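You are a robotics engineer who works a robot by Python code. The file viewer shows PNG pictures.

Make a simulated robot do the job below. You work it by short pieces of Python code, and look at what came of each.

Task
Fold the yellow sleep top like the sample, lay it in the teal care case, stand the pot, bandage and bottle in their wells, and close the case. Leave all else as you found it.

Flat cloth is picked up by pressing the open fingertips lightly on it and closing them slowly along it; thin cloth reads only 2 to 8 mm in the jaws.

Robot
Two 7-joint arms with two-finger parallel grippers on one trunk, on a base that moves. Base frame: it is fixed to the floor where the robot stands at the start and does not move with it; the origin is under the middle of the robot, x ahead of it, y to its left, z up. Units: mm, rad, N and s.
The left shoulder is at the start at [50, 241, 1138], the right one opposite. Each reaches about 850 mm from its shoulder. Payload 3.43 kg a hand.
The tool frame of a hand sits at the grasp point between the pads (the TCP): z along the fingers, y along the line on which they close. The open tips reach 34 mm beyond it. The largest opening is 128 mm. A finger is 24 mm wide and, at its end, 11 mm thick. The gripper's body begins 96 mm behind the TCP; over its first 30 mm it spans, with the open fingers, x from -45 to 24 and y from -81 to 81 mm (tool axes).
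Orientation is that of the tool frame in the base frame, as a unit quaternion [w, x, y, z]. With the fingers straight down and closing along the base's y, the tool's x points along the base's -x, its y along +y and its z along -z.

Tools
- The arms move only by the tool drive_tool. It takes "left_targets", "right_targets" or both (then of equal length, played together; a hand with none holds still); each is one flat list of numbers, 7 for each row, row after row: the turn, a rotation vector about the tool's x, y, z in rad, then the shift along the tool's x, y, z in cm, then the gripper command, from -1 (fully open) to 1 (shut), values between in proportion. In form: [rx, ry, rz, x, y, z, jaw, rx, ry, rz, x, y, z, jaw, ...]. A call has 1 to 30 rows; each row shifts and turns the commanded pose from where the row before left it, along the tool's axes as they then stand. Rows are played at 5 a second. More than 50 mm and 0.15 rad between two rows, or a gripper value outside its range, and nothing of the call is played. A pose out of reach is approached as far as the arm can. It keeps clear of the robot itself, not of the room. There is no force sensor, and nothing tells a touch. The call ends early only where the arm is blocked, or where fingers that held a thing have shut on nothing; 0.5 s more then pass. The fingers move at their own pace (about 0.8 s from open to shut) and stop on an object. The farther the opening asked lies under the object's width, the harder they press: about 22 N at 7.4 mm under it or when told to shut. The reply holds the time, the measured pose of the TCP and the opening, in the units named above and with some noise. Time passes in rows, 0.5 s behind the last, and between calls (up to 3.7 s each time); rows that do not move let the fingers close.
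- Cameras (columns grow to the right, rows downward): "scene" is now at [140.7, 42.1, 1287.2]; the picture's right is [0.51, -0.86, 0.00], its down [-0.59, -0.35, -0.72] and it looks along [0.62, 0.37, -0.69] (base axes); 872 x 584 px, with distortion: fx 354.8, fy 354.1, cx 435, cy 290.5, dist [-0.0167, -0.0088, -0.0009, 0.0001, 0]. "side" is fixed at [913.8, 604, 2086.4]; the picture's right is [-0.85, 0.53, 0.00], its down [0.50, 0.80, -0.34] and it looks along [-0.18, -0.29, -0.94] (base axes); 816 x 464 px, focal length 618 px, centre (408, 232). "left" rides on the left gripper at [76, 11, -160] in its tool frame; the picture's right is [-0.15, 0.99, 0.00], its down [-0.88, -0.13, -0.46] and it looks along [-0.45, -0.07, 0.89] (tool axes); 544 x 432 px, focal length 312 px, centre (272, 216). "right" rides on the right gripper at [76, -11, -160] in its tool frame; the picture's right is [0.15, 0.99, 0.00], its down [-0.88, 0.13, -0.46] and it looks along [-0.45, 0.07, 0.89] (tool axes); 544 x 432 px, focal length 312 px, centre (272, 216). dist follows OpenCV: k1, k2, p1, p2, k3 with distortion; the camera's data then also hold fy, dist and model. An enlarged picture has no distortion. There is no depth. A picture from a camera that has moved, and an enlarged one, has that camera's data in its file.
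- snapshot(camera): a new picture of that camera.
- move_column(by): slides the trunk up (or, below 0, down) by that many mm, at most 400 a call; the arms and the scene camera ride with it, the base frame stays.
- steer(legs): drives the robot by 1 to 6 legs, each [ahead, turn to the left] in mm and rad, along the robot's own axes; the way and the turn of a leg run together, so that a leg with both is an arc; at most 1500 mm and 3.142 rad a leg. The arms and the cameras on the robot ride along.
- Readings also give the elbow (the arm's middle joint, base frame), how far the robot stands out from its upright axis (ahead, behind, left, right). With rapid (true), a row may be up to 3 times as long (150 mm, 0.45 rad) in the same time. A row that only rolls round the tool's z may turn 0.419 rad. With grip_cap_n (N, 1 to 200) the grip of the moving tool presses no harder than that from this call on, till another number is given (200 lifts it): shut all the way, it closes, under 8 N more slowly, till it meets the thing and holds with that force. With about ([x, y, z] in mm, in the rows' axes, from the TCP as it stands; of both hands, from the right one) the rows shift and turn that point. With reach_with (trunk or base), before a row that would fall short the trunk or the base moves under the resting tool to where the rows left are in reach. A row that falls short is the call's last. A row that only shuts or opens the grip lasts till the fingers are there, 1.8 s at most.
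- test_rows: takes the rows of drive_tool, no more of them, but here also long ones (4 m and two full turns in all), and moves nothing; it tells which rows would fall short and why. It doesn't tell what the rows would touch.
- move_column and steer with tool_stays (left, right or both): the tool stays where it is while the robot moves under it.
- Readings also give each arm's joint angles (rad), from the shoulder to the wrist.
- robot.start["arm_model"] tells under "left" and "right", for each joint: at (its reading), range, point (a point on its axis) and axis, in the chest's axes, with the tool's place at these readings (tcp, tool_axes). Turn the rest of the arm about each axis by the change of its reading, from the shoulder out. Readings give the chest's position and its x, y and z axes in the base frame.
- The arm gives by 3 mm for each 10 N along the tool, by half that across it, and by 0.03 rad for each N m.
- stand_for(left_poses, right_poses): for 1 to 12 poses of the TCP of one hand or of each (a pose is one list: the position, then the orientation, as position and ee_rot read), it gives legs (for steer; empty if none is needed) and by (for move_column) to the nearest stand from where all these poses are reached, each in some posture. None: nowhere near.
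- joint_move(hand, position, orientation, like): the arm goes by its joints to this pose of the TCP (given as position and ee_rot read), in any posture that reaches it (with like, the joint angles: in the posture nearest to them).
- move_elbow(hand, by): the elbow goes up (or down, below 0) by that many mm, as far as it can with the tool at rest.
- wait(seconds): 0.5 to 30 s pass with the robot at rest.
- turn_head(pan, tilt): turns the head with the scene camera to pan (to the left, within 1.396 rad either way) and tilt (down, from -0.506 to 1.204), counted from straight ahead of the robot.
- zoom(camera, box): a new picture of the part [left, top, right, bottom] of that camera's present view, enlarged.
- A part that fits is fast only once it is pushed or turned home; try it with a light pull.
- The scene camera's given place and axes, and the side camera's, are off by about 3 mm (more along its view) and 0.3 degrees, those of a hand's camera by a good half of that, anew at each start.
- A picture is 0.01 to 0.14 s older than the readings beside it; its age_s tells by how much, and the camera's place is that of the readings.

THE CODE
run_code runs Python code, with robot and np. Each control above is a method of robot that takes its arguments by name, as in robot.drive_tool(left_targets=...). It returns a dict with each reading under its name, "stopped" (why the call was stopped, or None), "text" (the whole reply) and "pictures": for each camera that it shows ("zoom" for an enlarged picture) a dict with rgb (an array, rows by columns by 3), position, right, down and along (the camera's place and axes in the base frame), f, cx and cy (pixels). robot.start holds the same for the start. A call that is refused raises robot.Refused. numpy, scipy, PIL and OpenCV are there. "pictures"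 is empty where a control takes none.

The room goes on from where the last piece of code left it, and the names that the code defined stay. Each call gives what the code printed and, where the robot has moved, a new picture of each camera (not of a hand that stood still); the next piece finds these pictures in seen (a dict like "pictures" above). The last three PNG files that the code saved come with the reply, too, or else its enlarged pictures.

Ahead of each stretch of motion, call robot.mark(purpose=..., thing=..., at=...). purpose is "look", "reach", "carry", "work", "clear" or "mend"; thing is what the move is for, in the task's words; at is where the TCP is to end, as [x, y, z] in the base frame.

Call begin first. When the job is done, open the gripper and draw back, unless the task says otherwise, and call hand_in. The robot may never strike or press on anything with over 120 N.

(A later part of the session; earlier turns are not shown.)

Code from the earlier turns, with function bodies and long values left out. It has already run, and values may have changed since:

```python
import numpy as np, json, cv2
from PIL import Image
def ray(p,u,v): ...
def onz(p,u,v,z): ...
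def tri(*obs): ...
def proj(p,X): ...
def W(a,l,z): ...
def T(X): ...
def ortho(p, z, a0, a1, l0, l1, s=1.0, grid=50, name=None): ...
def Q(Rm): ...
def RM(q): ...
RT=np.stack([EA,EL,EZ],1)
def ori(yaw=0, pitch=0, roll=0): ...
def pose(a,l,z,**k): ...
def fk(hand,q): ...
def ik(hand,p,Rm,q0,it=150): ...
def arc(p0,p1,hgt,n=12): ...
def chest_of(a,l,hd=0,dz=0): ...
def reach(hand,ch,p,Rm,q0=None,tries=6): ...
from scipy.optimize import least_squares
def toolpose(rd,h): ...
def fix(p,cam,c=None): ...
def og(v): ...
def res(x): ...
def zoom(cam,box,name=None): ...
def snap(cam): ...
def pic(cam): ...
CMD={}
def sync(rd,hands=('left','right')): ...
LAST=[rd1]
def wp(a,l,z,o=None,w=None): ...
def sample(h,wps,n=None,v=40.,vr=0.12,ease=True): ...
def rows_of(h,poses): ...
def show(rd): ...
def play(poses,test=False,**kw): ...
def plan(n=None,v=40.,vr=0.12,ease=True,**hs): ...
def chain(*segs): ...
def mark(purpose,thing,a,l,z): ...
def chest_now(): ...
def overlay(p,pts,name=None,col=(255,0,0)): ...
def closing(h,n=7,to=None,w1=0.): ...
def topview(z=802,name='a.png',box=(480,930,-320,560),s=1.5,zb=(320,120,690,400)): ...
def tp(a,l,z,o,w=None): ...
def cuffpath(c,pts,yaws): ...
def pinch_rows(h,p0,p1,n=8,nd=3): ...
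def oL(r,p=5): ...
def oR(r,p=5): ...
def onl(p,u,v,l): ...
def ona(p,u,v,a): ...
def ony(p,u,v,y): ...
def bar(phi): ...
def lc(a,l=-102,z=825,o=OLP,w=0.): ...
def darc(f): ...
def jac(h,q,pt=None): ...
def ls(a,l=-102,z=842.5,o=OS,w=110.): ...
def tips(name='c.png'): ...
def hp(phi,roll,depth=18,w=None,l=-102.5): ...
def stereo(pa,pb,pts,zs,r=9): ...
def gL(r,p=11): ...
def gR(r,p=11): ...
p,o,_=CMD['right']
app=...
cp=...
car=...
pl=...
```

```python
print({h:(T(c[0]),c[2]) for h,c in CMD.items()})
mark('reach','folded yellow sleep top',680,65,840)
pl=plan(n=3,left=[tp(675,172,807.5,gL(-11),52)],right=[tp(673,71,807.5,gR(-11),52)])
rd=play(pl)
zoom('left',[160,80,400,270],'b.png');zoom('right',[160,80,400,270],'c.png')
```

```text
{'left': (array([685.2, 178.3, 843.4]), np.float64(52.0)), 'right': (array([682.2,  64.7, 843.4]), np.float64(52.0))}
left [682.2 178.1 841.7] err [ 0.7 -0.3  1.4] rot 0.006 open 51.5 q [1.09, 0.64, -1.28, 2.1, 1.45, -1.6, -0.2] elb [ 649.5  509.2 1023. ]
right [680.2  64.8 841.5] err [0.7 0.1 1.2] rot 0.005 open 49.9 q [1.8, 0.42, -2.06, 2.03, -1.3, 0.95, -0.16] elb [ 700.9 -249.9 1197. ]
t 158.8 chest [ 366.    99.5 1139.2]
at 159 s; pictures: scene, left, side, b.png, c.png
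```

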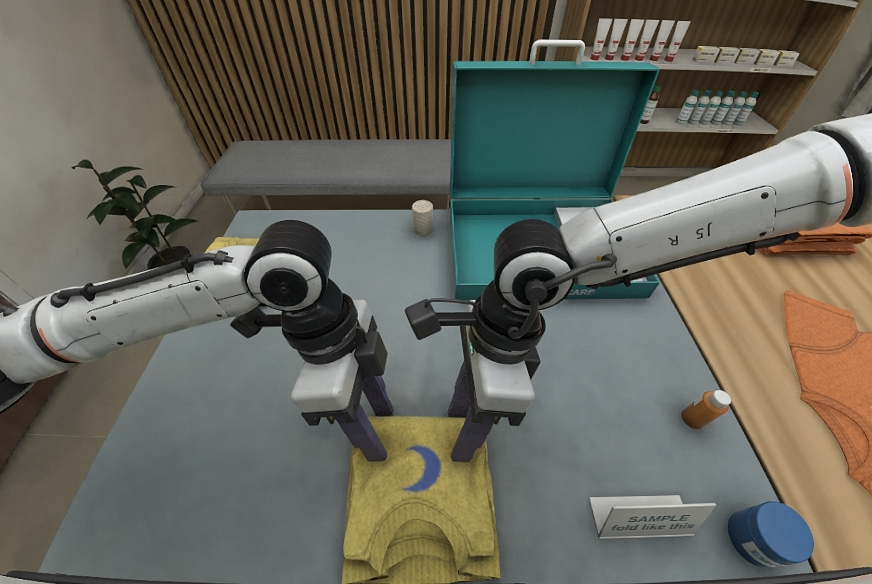

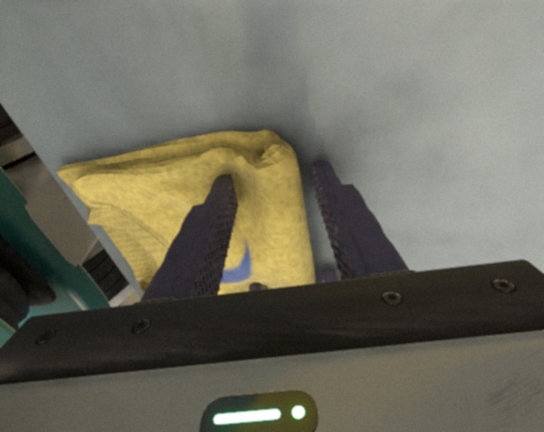

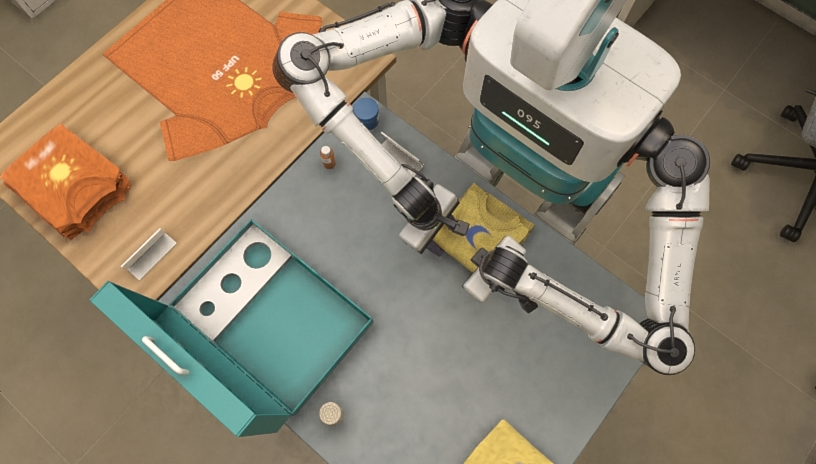

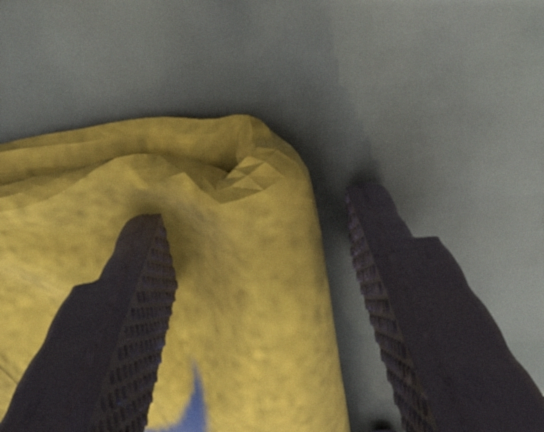

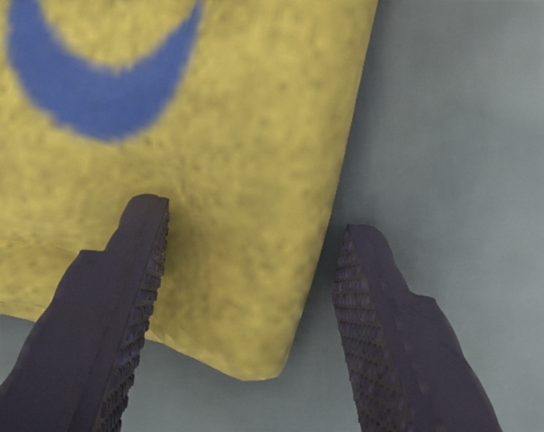

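```python
pl={}
for h in ('left','right'):
    p=CMD[h][0];pl[h]=pinch_rows(h,p+W(-0.5,0,-0.3),p+W(-13,0,-3.0),n=9,nd=1)
rd=play(pl)
zoom('left',[160,80,400,270],'b.png');zoom('right',[160,80,400,270],'c.png');zoom('scene',[320,395,520,584],'a.png')
```

```text
left [670.2 177.  841.4] err [ 1.7 -1.3  4.1] rot 0.011 open 10.6 q [1.07, 0.65, -1.28, 2.14, 1.44, -1.59, -0.16] elb [ 646.5  512.4 1020. ]
right [668.4  65.1 842.1] err [1.9 0.4 4.8] rot 0.011 open 11.9 q [1.81, 0.42, -2.07, 2.08, -1.33, 0.93, -0.11] elb [ 700.3 -251.8 1199. ]
t 161.9 chest [ 365.5   99.6 1139.1]
at 165 s; pictures: scene, right, left, side, b.png, c.png, a.png
```

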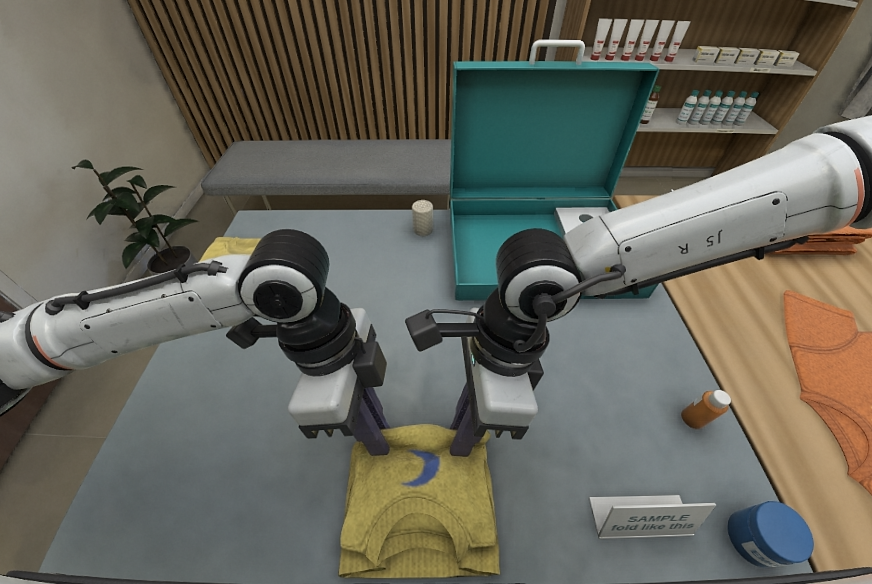

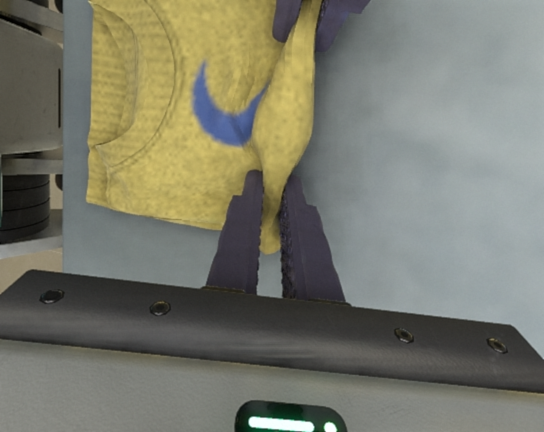

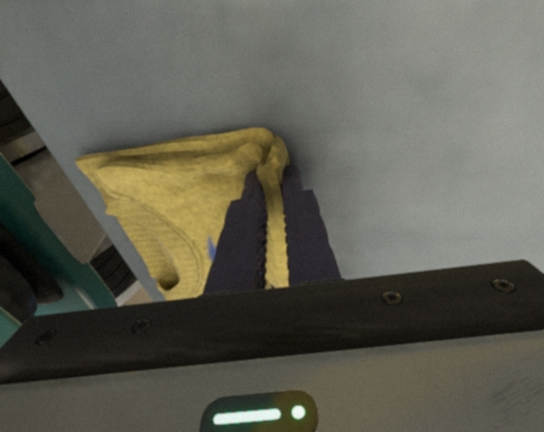

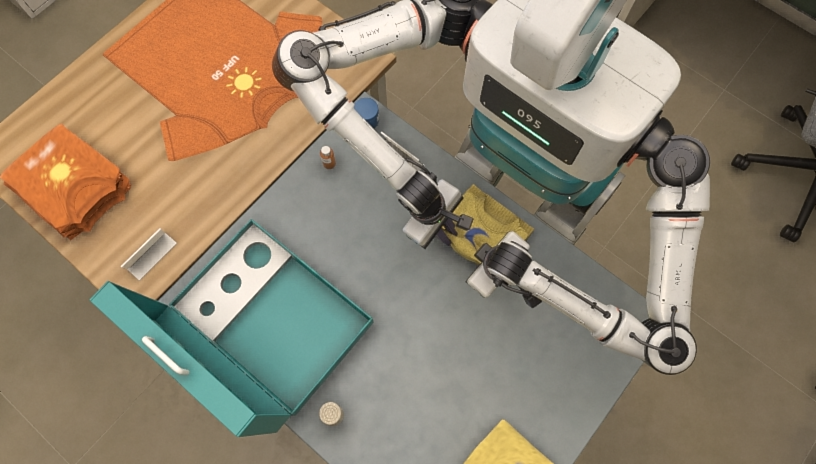

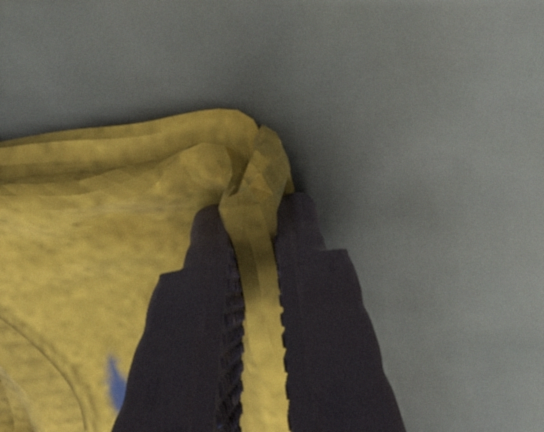

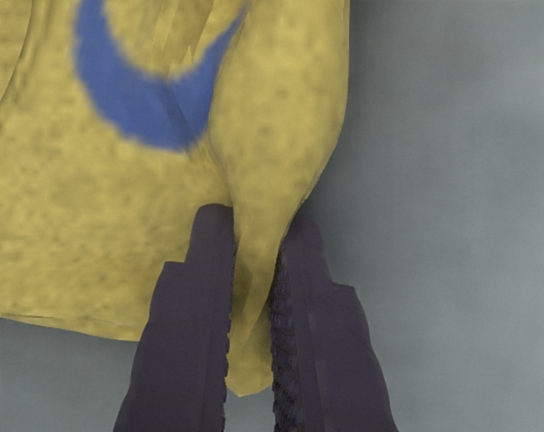

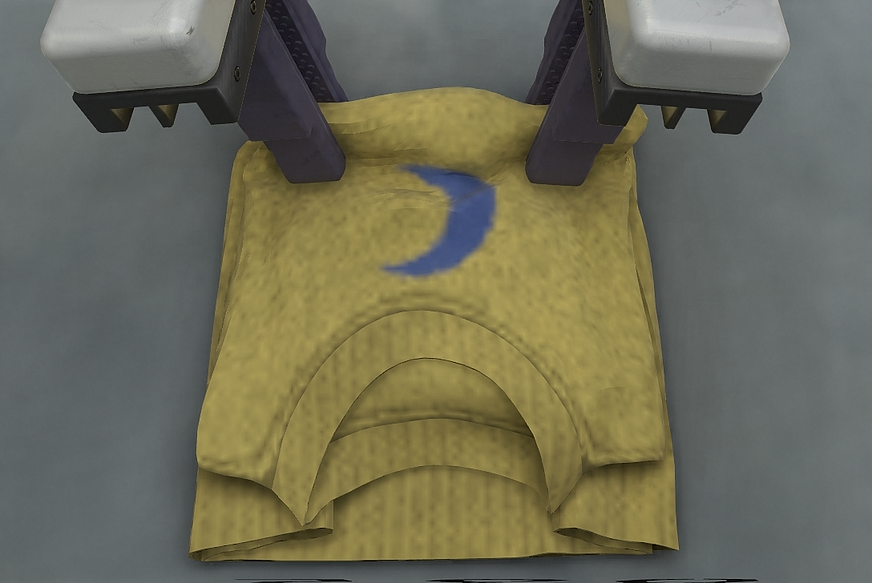

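```python
ZB=zoom('side',[140,200,400,440],'b.png')
ortho(ZB,841,880,1180,-300,100,2.2,name='a.png')
mark('carry','folded yellow sleep top',1066,-107,853)
def two(cp,l0=172,r0=71):
    return dict(left=[tp(a+1,l0+dl,z,gL(r,11+6*max(0,r-10)/26)) for a,dl,z,r in cp],right=[tp(a-1,r0+dl,z,gR(r,11-5*max(0,r-10)/26)) for a,dl,z,r in cp])
rd=play(plan(n=6,**two([(661,0,835,-10),(668,-2,872,-6)])))
zoom('left',[60,80,400,350],'c.png')
```

```text
left [672.8 176.6 905.6] err [0.3 0.1 0.4] rot 0.002 open 9.7 q [1.2, 0.63, -1.19, 2.22, 1.54, -1.68, -0.04] elb [ 662.9  507.9 1049. ]
right [670.8  62.3 904.7] err [ 0.3 -0.2 -0.5] rot 0.006 open 10.8 q [1.98, 0.46, -1.99, 2.17, -1.26, 0.99, -0.04] elb [ 681.6 -263.5 1243. ]
t 167.8 chest [ 366.1   99.5 1137.2]
at 169 s; pictures: scene, right, left, side, b.png, a.png, c.png
```

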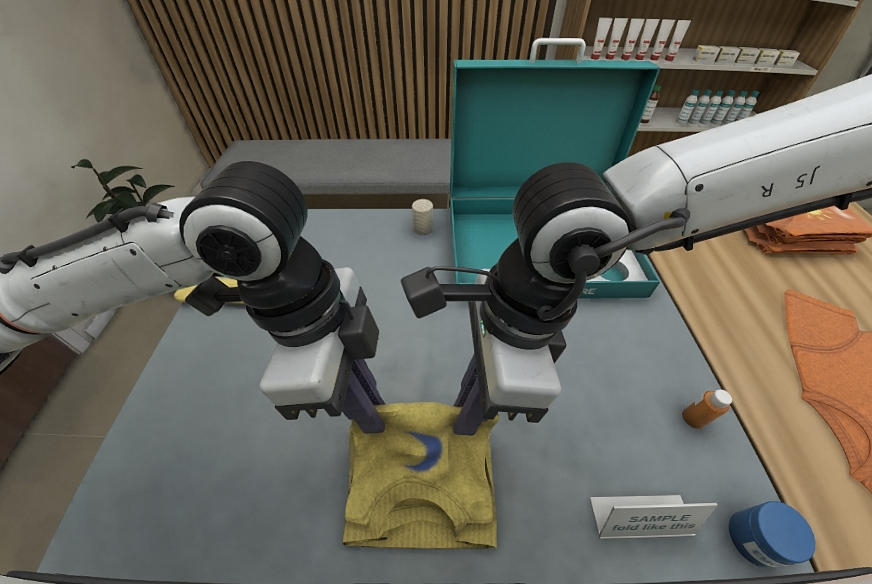

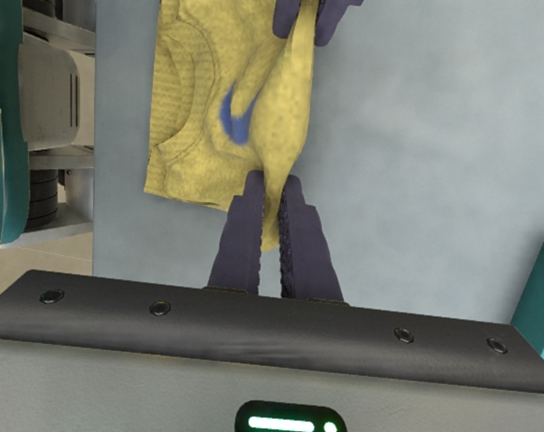

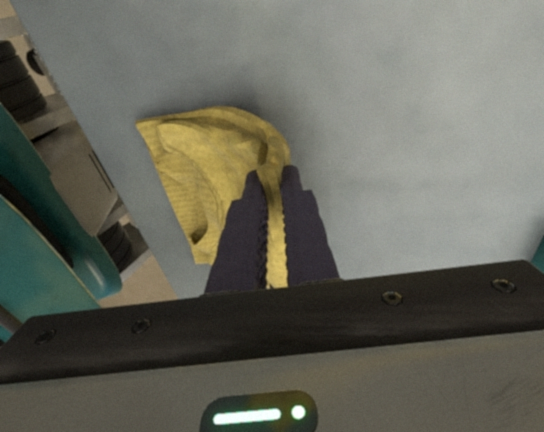

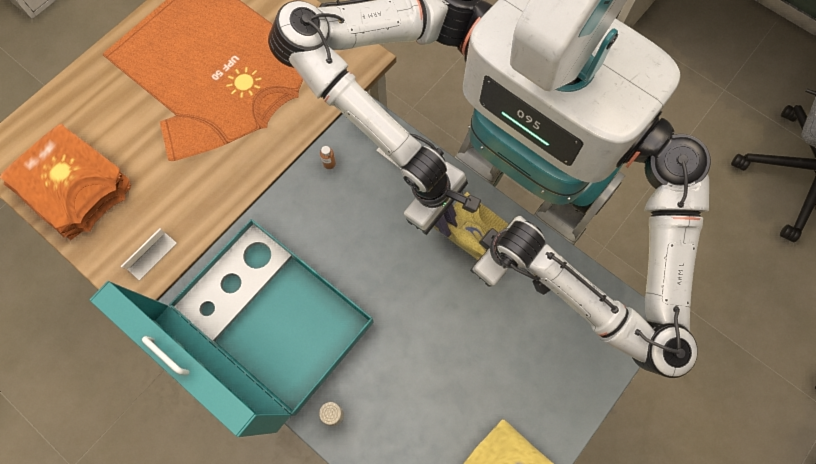

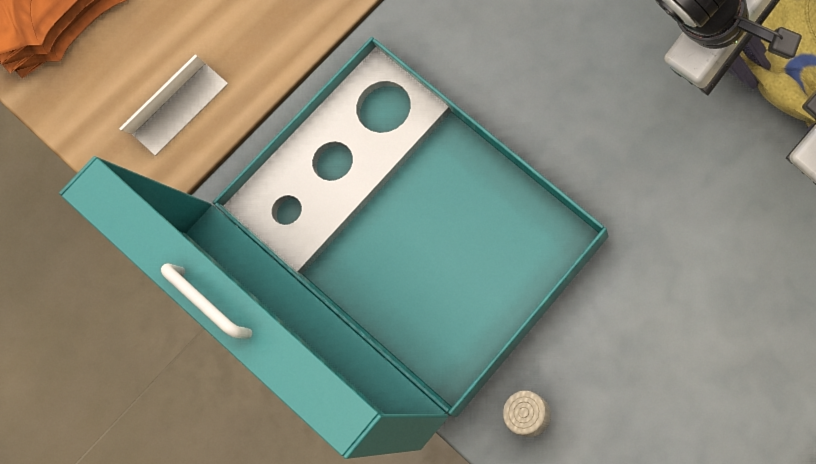

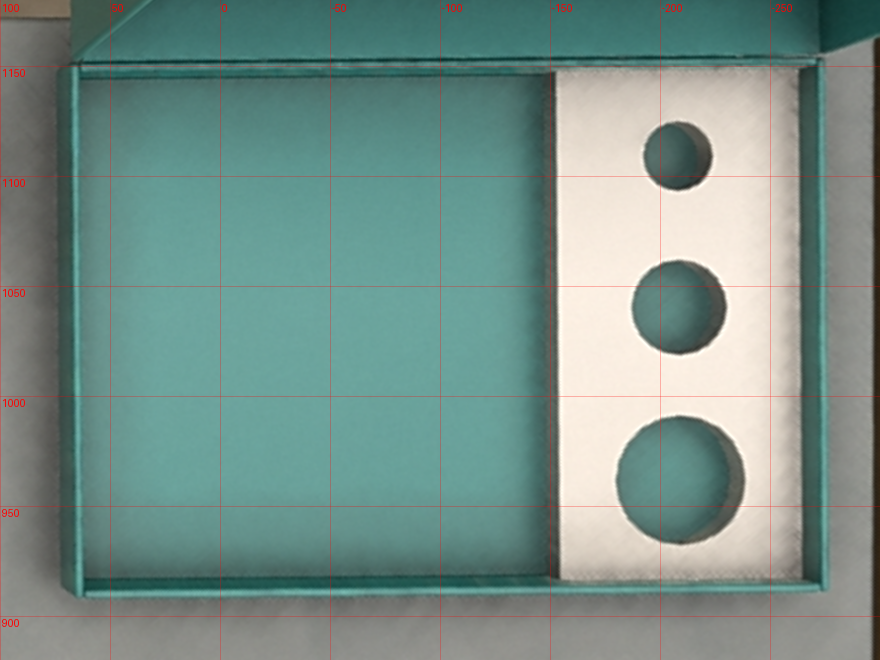

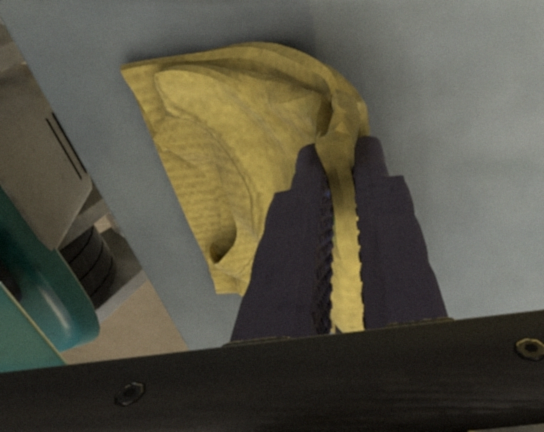

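```python
cp=[(680,-6,910,-3),(715,-35,945,3),(785,-125,958,10),(860,-169,958,18),(930,-171,943,24),(1000,-171,905,30),(1050,-171,866,34),(1084,-171,832,36)]
pl=plan(v=30,**two(cp));play(pl,test=True)
rd=play(pl)
ZB=zoom('side',[140,200,400,440],'b.png');zoom('scene',[430,180,680,320],'a.png')
```

```text
TEST 23 every row is in reach
left [1065.2    8.4  858.4] err [ 0.1 -0.7  0.1] rot 0.005 open 9.2 q [1.33, -0.16, -1.43, 0.67, 0.93, -0.9, -0.51] elb [ 711.1  272.1 1068. ]
right [1062.6 -102.6  859.2] err [-0.4  0.3 -0.2] rot 0.004 open 10.6 q [1.69, 0.52, -2.09, 1.26, -1.81, 0.67, -0.56] elb [ 693.2 -279.  1161. ]
t 173.7 chest [ 365.8   99.6 1137.4]
at 176 s; pictures: scene, right, left, side, b.png, a.png
```

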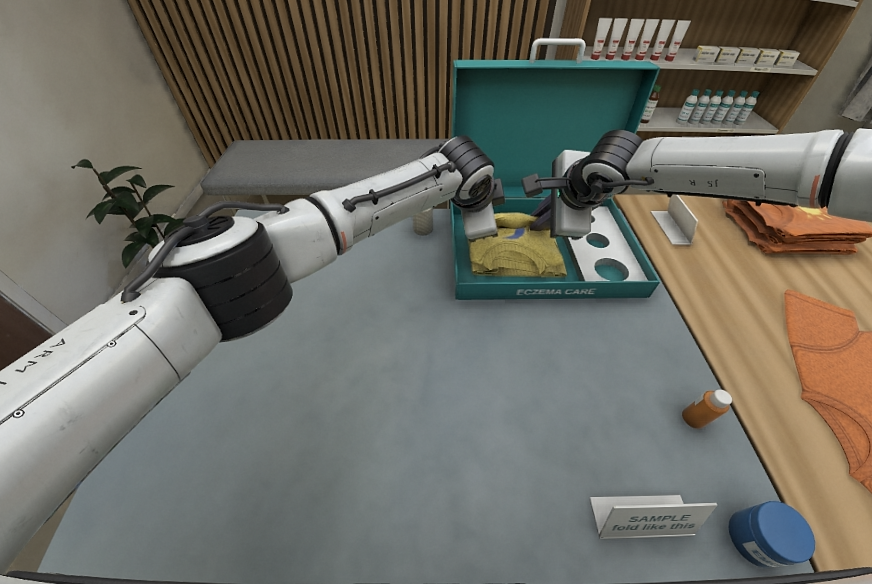

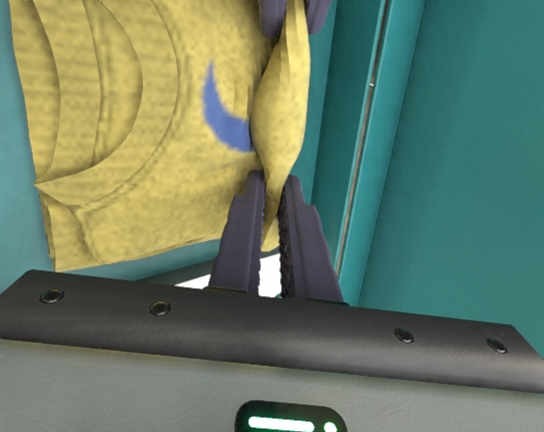

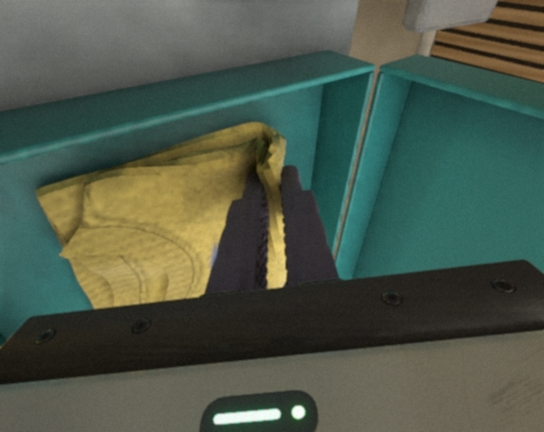

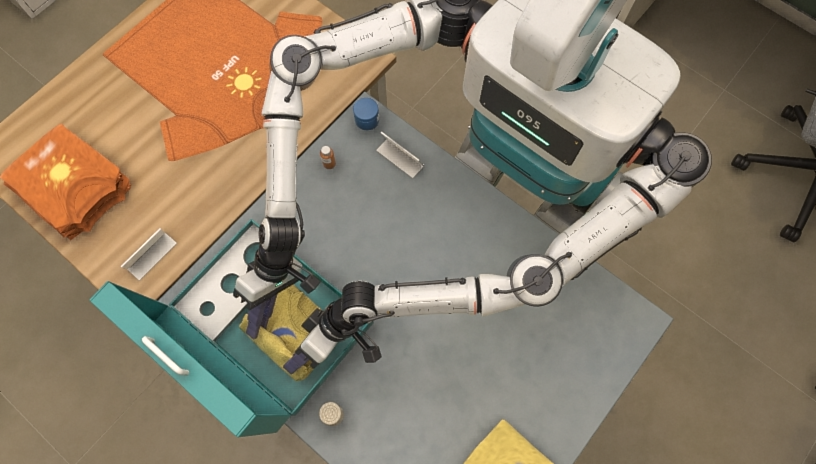

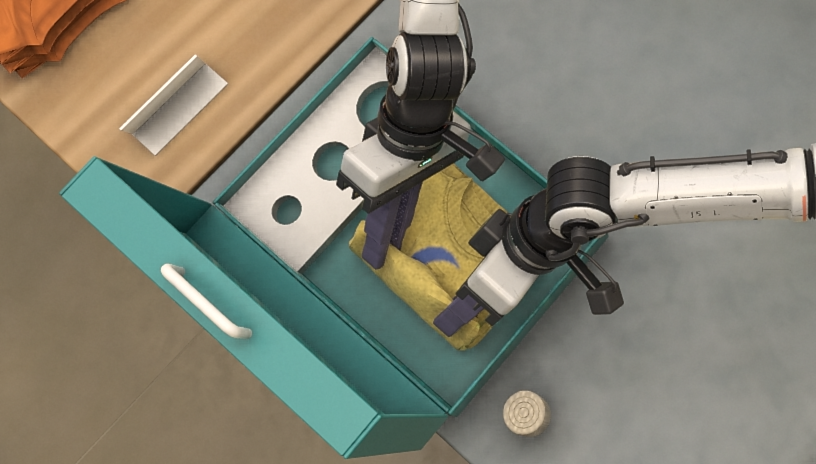

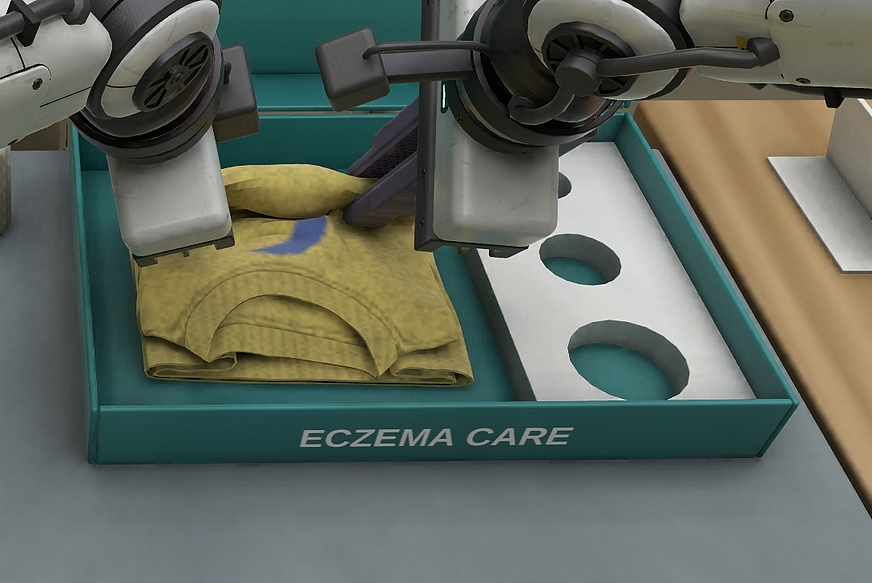

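```python
print(T(onz(pic('scene'),471,275,806)),T(onz(pic('scene'),566,276,806)))
mark('clear','folded yellow sleep top',1060,-107,930)
def two2(cp):
    return dict(left=[tp(a+1,1,z,gL(r,17),w) for a,z,r,w in cp],right=[tp(a-1,-100,z,gR(r,6),w) for a,z,r,w in cp])
pl=chain(dict(n=3,ease=False,**two2([(1093,841,38,30)])),dict(n=4,ease=False,**two2([(1115,852,42,32)])),dict(n=4,**two2([(1108,875,42,34),(1085,910,40,40)])))
play(pl,test=True)
rd=play(pl)
ZB=zoom('side',[140,200,400,440],'b.png');zoom('scene',[430,180,680,320],'a.png')
```

```text
[960.5  35.  806. ] [ 957.  -138.5  806. ]
TEST 11 every row is in reach
left [1064.7    9.   934.4] err [ 0.6  0.4 -0.5] rot 0.002 open 38.3 q [1.45, -0.09, -1.44, 0.86, 0.91, -1.0, -0.39] elb [ 721.3  293.  1102. ]
right [1061.8 -103.9  935.1] err [-0.3 -1.2 -0.8] rot 0.005 open 39.6 q [1.84, 0.58, -2.08, 1.39, -1.83, 0.73, -0.51] elb [ 678. -296. 1199.]
t 179.8 chest [ 366.2   99.6 1136.8]
at 180 s; pictures: scene, right, left, side, b.png, a.png
```

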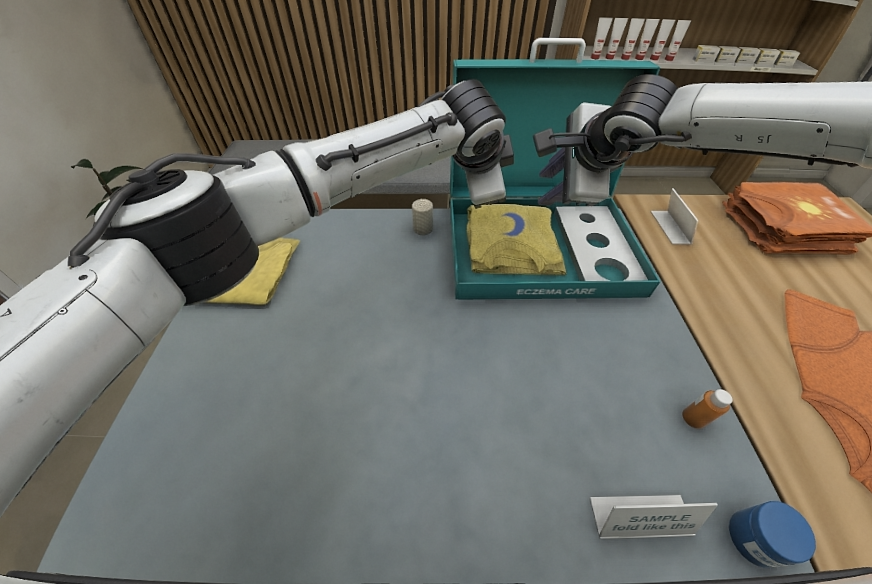

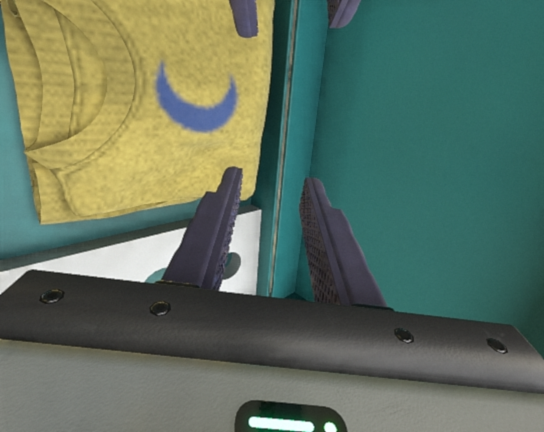

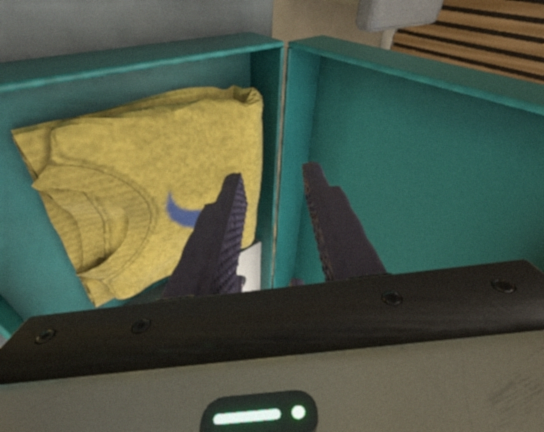

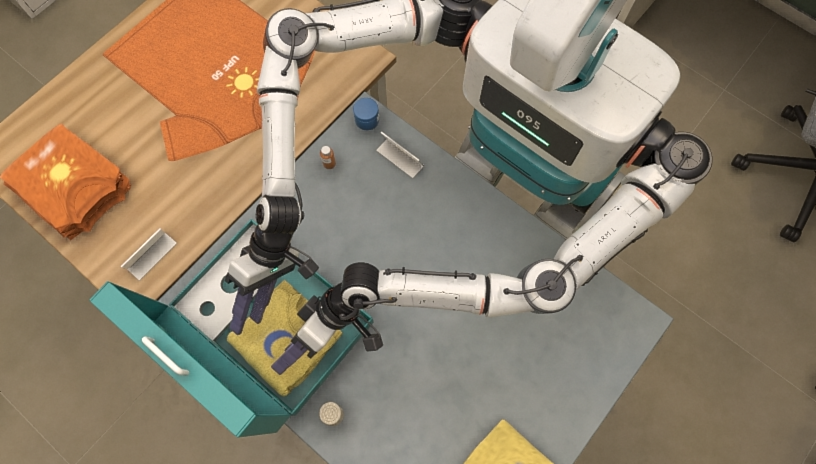

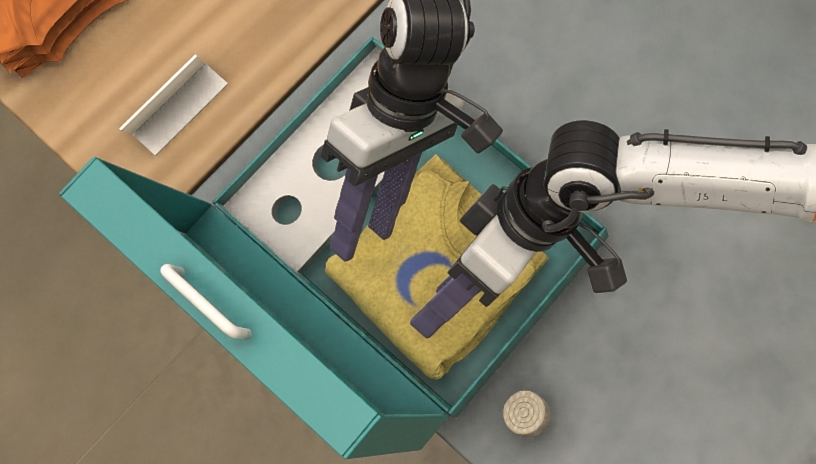

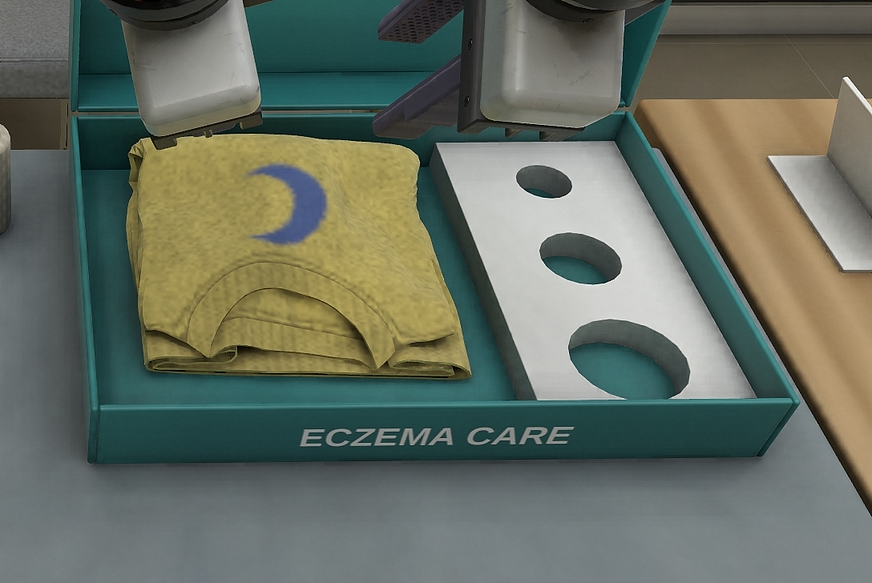

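```python
ZP=zoom('scene',[665,375,830,584],'a.png');ZQ=zoom('side',[300,85,400,185],'b.png');ZW=zoom('scene',[545,195,665,290],'c.png')
ZBs=zoom('scene',[395,190,455,245]);ZBd=zoom('side',[300,390,360,440])
Image.fromarray(np.hstack([ZBs['rgb'][:464,150:720],ZBd['rgb'][:464,150:700]])).save('d.png')
print(ZBs['rgb'].shape,ZBd['rgb'].shape)
```

```text
(583, 872, 3) (464, 816, 3)
at 180 s; pictures: b.png, c.png, d.png
```

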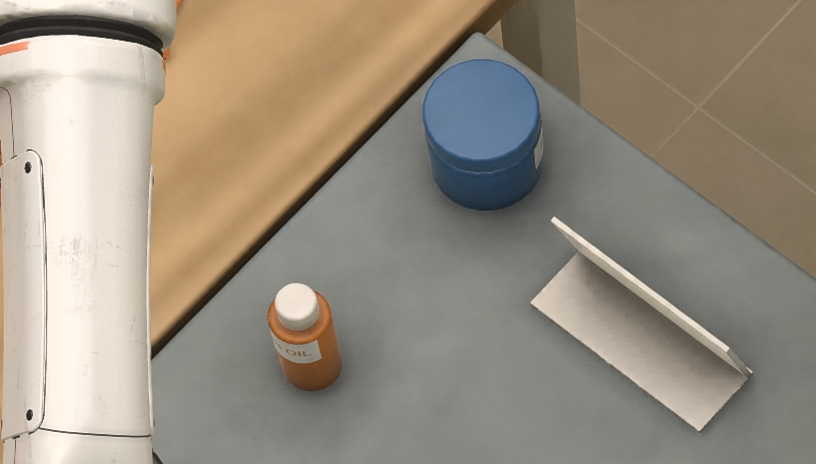

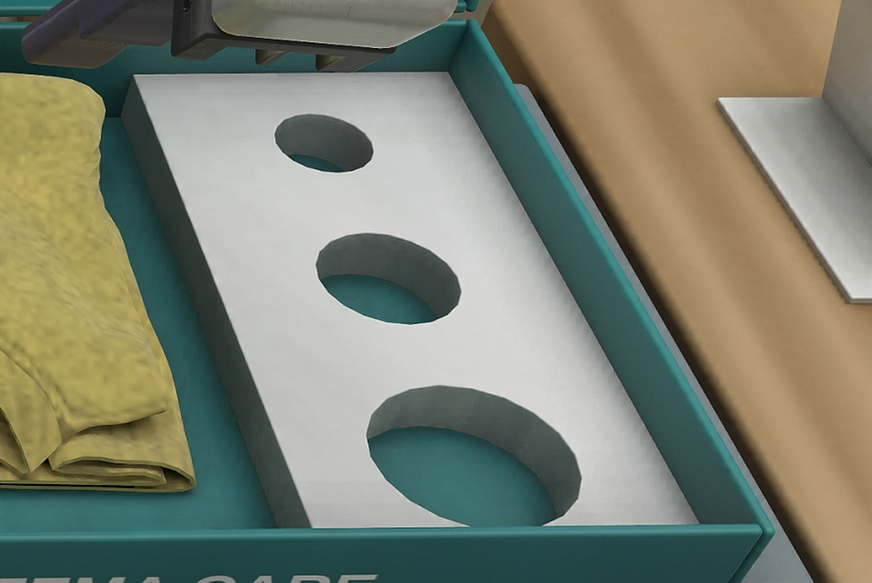

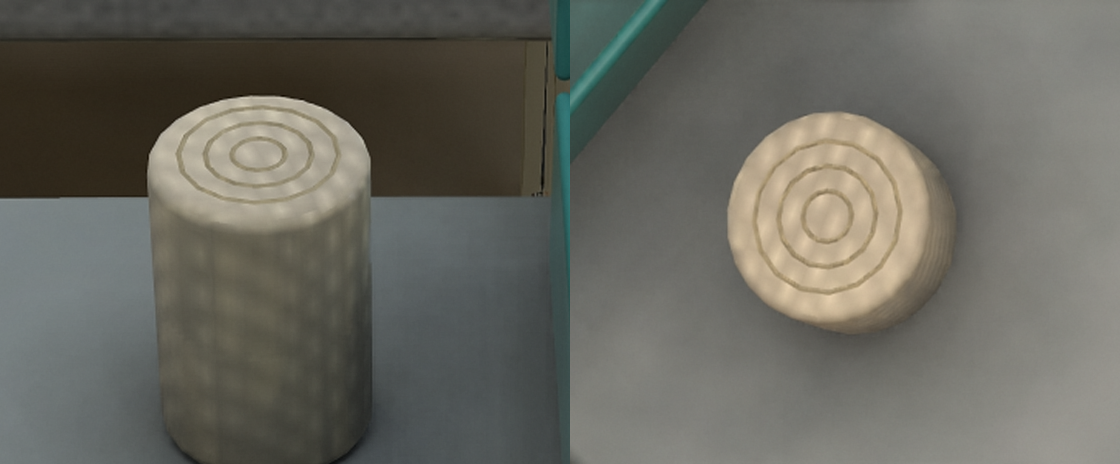

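```python
def circ(pts):
    A=np.c_[2*pts,np.ones(len(pts))];s,*_=np.linalg.lstsq(A,(pts**2).sum(1),rcond=None);c=s[:2];r=np.sqrt(s[2]+c@c);return c,r,np.abs(np.linalg.norm(pts-c,axis=1)-r)
def hole(p,a,l,z,r,thr=None,half=None):
    # edge of a dark hole in the pale tray, on plane z
    g=cv2.GaussianBlur(p['rgb'][...,0].astype(np.float32),(0,0),0.8);pts=[]
    for th in np.linspace(0,2*np.pi,72,endpoint=False):
        rr=np.arange(r-6,r+6,0.1);X=np.array([W(a+q*np.cos(th),l+q*np.sin(th),z) for q in rr]);uv=proj(p,X).astype(np.float32)
        if uv.min()<2 or uv[:,0].max()>g.shape[1]-3 or uv[:,1].max()>g.shape[0]-3: continue
        v=cv2.remap(g,uv[None,:,0],uv[None,:,1],cv2.INTER_LINEAR)[0]
        if v[-10:].mean()<120: continue
        d=v[6:]-v[:-6];k=int(d.argmax())
        if d[k]>8 and v[k+6:].min()>0.8*v[-10:].mean(): pts.append((a+rr[k+3]*np.cos(th),l+rr[k+3]*np.sin(th)))
    pts=np.array(pts)
    for _ in range(3):
        c,r2,e=circ(pts);pts=pts[e<max(0.6,2.5*np.median(e))]
    return c.round(1).tolist(),round(2*r2,1),len(pts)
ZW2=zoom('side',[185,225,295,335])
for z in (818,821,824):
    print(z,[hole(ZW,a,l,z,r) for a,l,r in ((957,-217,29),(1038,-217,21.5),(1107,-217,16))],'side',hole(ZW2,1108,-217,z,16))
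X,e=tri((ZBs,408,154),(ZBd,257+150,216));print('bandage top',T(X),e,'dia',223*np.linalg.norm((X-ZBs['position'])@ZBs['along'])/ZBs['f'])
Image.fromarray(ZP['rgb']).save('a.png')
```

```text
818 [([961.8, -219.2], np.float64(60.3), 42), ([1041.8, -218.2], np.float64(44.3), 65), ([1111.6, -217.5], np.float64(32.4), 56)] side ([1110.0, -216.8], np.float64(32.3), 46)
821 [([958.9, -217.1], np.float64(59.9), 54), ([1038.4, -216.1], np.float64(44.0), 66), ([1107.8, -215.4], np.float64(32.2), 61)] side ([1109.9, -215.6], np.float64(32.2), 50)
824 [([956.0, -215.0], np.float64(59.5), 57), ([1034.9, -214.1], np.float64(43.7), 63), ([1103.9, -213.4], np.float64(31.9), 66)] side ([1109.7, -214.4], np.float64(32.1), 50)
bandage top [1101.3  125.5  859.6] [0.3, 0.3] dia 41.60784074207286
at 180 s; pictures: a.png
```

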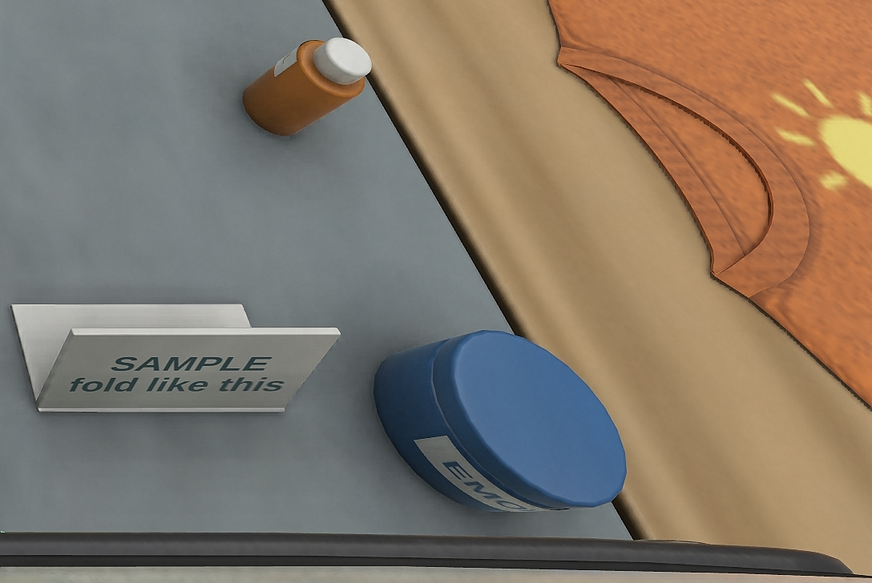

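```python
def hull(p,parts):
    th=np.linspace(0,2*np.pi,72,endpoint=False);P=[]
    for a,l,r,z in parts: P+=[W(a+r*np.cos(t),l+r*np.sin(t),z) for t in th]
    return cv2.convexHull(proj(p,np.array(P)).astype(np.float32))
def contour(p,mask):
    m=cv2.morphologyEx(mask.astype(np.uint8),cv2.MORPH_OPEN,np.ones((3,3)));cs,_=cv2.findContours(m,cv2.RETR_EXTERNAL,cv2.CHAIN_APPROX_NONE)
    return max(cs,key=cv2.contourArea)[::6,0].astype(float)
def fitcyl(obs,x0):
    def f(x):
        out=[]
        for p,c in obs:
            H=hull(p,[(x[0],x[1],x[2],801.),(x[0],x[1],x[2],x[3]-2),(x[0],x[1],x[2]-2,x[3])]);d=np.linalg.norm(W(x[0],x[1],830)-p['position'])/p['f']
            out+=[cv2.pointPolygonTest(H,(float(u),float(v)),True)*d for u,v in c]
        return np.array(out)
    s=least_squares(f,x0,diff_step=None,x_scale=1,jac=lambda x:np.array([(f(x+0.2*e)-f(x-0.2*e))/0.4 for e in np.eye(4)]).T,loss='soft_l1',f_scale=0.5);return s.x,np.median(np.abs(s.fun))
def blue(p): i=p['rgb'].astype(int);return (i[...,2]-i[...,0])>32
print('pot',fitcyl([(p,contour(p,blue(p))) for p in (ZP,ZQ)],[553,-258,28,851]))
X,e=tri((ZP,348,59),(ZQ,296,301));print('cap top',T(X),e)
ims=[]
for p,box,parts in ((ZP,(200,10,420,160),None),(ZQ,(230,265,400,410),None)):
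    a,l,z=T(X);im=p['rgb'].copy()
    for pr in ([(a,l,14,800.),(a,l,14,z-17)],[(a,l,9.5,z-12),(a,l,9.5,z)]): cv2.polylines(im,[np.int32(hull(p,pr)*16)],True,(0,255,0),1,cv2.LINE_AA,4)
    ims.append(np.array(Image.fromarray(im).crop(box).resize((int((box[2]-box[0])*450/(box[3]-box[1])),450))))
for p,box in ((ZBs,(250,60,580,520)),(ZBd,(270,80,570,380))):
    im=p['rgb'].copy();cv2.polylines(im,[np.int32(hull(p,[(1101.3,125.5,20,800.),(1101.3,125.5,20,858.)])*16)],True,(0,255,0),1,cv2.LINE_AA,4)
    ims.append(np.array(Image.fromarray(im).crop(box).resize((int((box[2]-box[0])*450/(box[3]-box[1])),450))))
Image.fromarray(np.hstack(ims)).save('a.png')
```

```text
pot (array([ 554.6, -266. ,   25.4,  851. ]), np.float64(3.347004077703931))
cap top [ 693.8 -253.   865.5] [0.6, 0.6]
at 180 s; pictures: a.png
```

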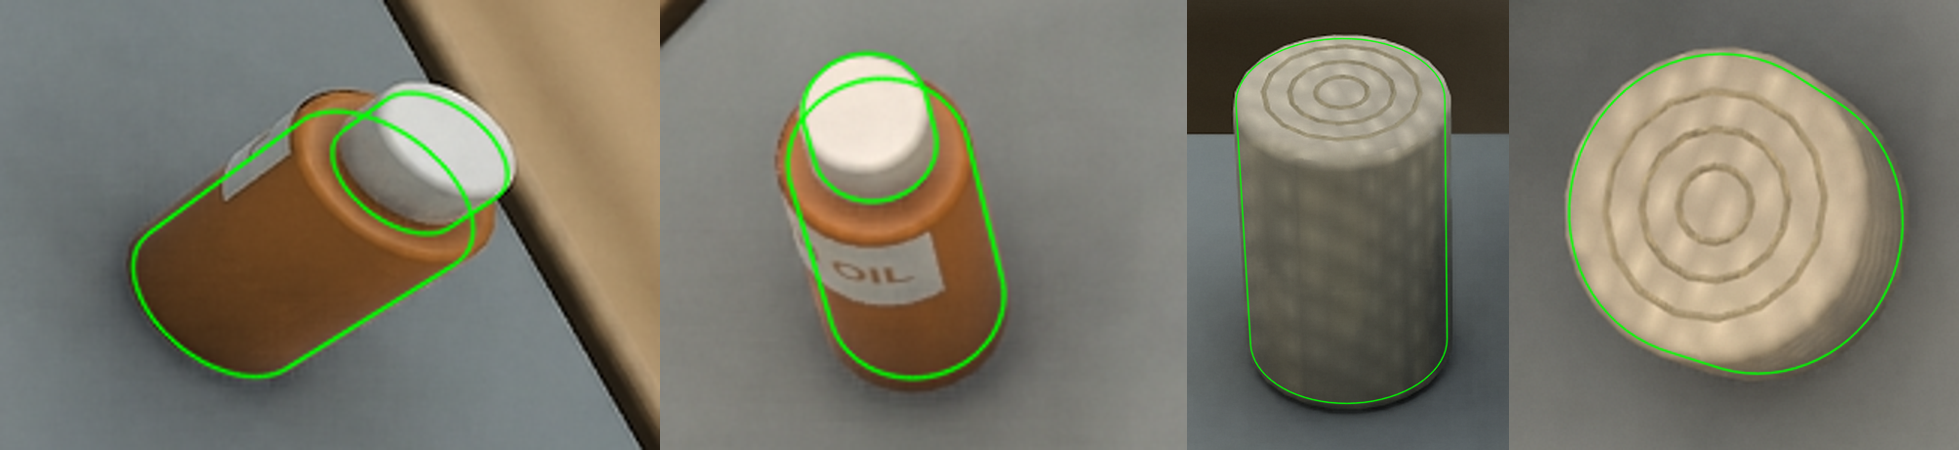

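```python
def hullpts(mask,n=60):
    m=cv2.morphologyEx(mask.astype(np.uint8),cv2.MORPH_OPEN,np.ones((3,3)));ys,xs=np.nonzero(m)
    H=cv2.convexHull(np.c_[xs,ys].astype(np.float32))[:,0];H=np.vstack([H,H[:1]]);s=np.r_[0,np.cumsum(np.linalg.norm(np.diff(H,axis=0),axis=1))]
    t=np.linspace(0,s[-1],n,endpoint=False);return np.c_[np.interp(t,s,H[:,0]),np.interp(t,s,H[:,1])]
def roi(p,box):
    m=np.zeros(p['rgb'].shape[:2],bool);m[box[1]:box[3],box[0]:box[2]]=True;return m
def blue(p): i=p['rgb'].astype(float)+3;return (i[...,2]/i[...,0])>1.45
obs=[(ZP,hullpts(blue(ZP)&roi(ZP,(360,320,640,520)))),(ZQ,hullpts(blue(ZQ)&roi(ZQ,(410,50,555,220))))]
x,e=fitcyl(obs,[553,-264,28.5,850]);print('pot',x,e)
ims=[]
for (p,c),box in zip(obs,((360,315,640,525),(400,45,570,225))):
    im=p['rgb'].copy();cv2.polylines(im,[np.int32(hull(p,[(x[0],x[1],x[2],801.),(x[0],x[1],x[2],x[3]-2),(x[0],x[1],x[2]-2,x[3])])*16)],True,(0,255,0),1,cv2.LINE_AA,4)
    ims.append(np.array(Image.fromarray(im).crop(box).resize((int((box[2]-box[0])*420/(box[3]-box[1])),420))))
for p,box in ((ZP,(220,20,400,150)),(ZQ,(245,270,365,405))):
    im=p['rgb'].copy();a,l=694.3,-253
    for pr in ([(a,l,13,799.5),(a,l,15,802.),(a,l,15,851),(a,l,12,854)],[(a,l,9.5,855),(a,l,9.5,865),(a,l,8.5,866)]): cv2.polylines(im,[np.int32(hull(p,pr)*16)],True,(0,255,0),1,cv2.LINE_AA,4)
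    ims.append(np.array(Image.fromarray(im).crop(box).resize((int((box[2]-box[0])*420/(box[3]-box[1])),420))))
Image.fromarray(np.hstack(ims)).save('a.png')
ch=chest_now();q=LAST[0]['right_joint angles']
def fl(psi,P): return ori(yaw=180+psi,pitch=-P)
for nm,p,o in [('pot',(553,-265,836),fl(85,22)),('pot',(553,-265,836),fl(100,22)),('potwell',(959,-218,842),fl(0,22)),('band',(1101,126,848),fl(20,35)),('bandwell',(1039,-217,852),fl(0,35)),('bottle',(694,-253,842),fl(40,27)),('bottlewell',(1109,-216,846),fl(0,27))]:
    print(nm,*reach('right',ch,W(*p)-20*o[:,2],o,[1.7,0.8,-1.9,1.8,-1.6,1.0,0.5],1),(RT.T@o[:,2]).round(2).tolist(),(RT.T@o[:,0]).round(2).tolist())
```

```text
pot [ 552.9 -260.7   28.2  853.2] 0.7213011367093519
pot try0 err 0 0.00 [1.7, 2.21, -1.91, 2.39, -1.42, 1.37, -1.34] [ 248.9 -401.9 1108.5] 262 [0.03, 0.37, -0.93] [0.08, 0.92, 0.37]
pot try0 err 0 0.00 [1.7, 2.1, -1.91, 2.34, -1.39, 1.43, -1.53] [ 277.3 -418.4 1111.5] 274 [-0.07, 0.37, -0.93] [-0.16, 0.91, 0.37]
potwell try0 err 0 0.00 [1.72, 0.91, -1.97, 1.58, -1.75, 1.0, 0.76] [ 619.7 -375.1 1159.5] 457 [0.37, -0.0, -0.93] [0.93, -0.0, 0.37]
band try0 err 0 0.00 [1.5, -0.08, -1.8, 0.61, -1.69, 0.82, 0.46] [ 722.3  -96.3 1110.5] 594 [0.54, 0.2, -0.82] [0.77, 0.28, 0.57]
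bandwell try0 err 0 0.00 [1.65, 0.82, -1.94, 1.43, -1.92, 0.8, 0.82] [ 640.1 -356.6 1147.2] 488 [0.57, -0.0, -0.82] [0.82, -0.0, 0.57]
bottle try0 err 0 0.00 [1.76, 1.93, -1.99, 2.35, -1.65, 0.99, -0.3] [ 328.7 -438.6 1111.5] 273 [0.35, 0.29, -0.89] [0.68, 0.57, 0.45]
bottlewell try0 err 0 0.00 [1.55, 0.47, -1.83, 0.72, -1.51, 0.93, 0.29] [ 700.9 -265.2 1126.7] 585 [0.45, -0.0, -0.89] [0.89, -0.0, 0.45]
at 180 s; pictures: a.png
```

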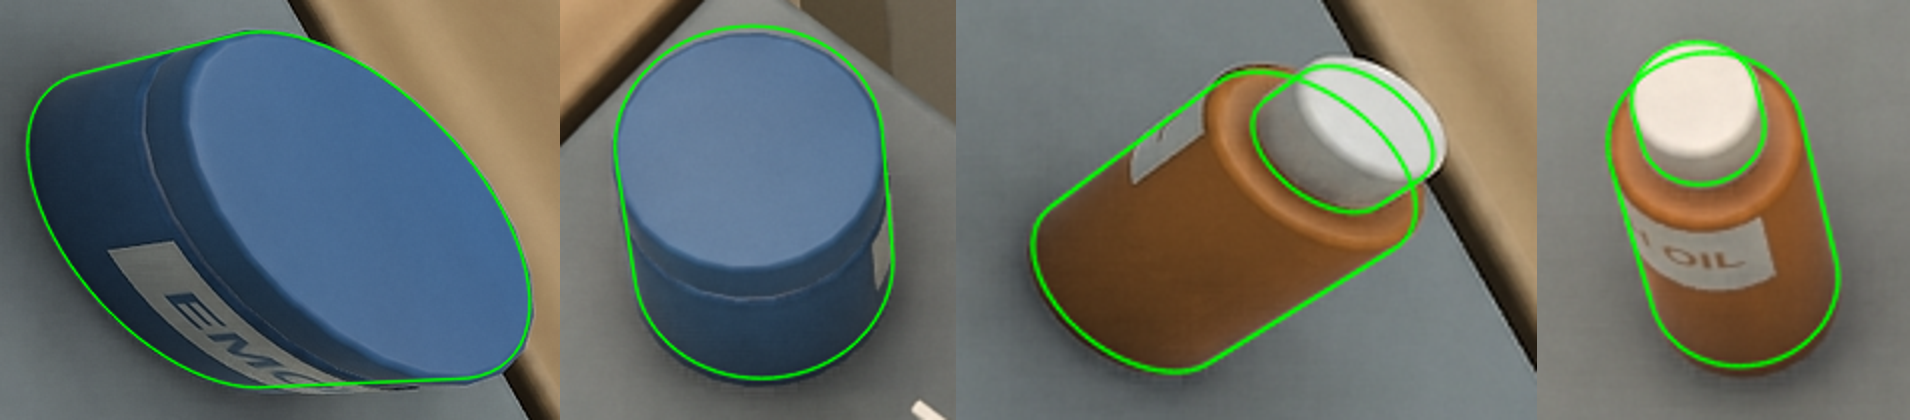

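```python
from PIL import Image
ps=robot.snapshot(camera='scene')['pictures']['scene']
pd=robot.snapshot(camera='side')['pictures']['side']
pr=robot.snapshot(camera='right')['pictures']['right']
Image.fromarray(ps['rgb']).save('s.png');Image.fromarray(pd['rgb']).save('d.png');Image.fromarray(pr['rgb']).save('r.png')
```

```text
at 180 s; pictures: s.png, d.png, r.png
```

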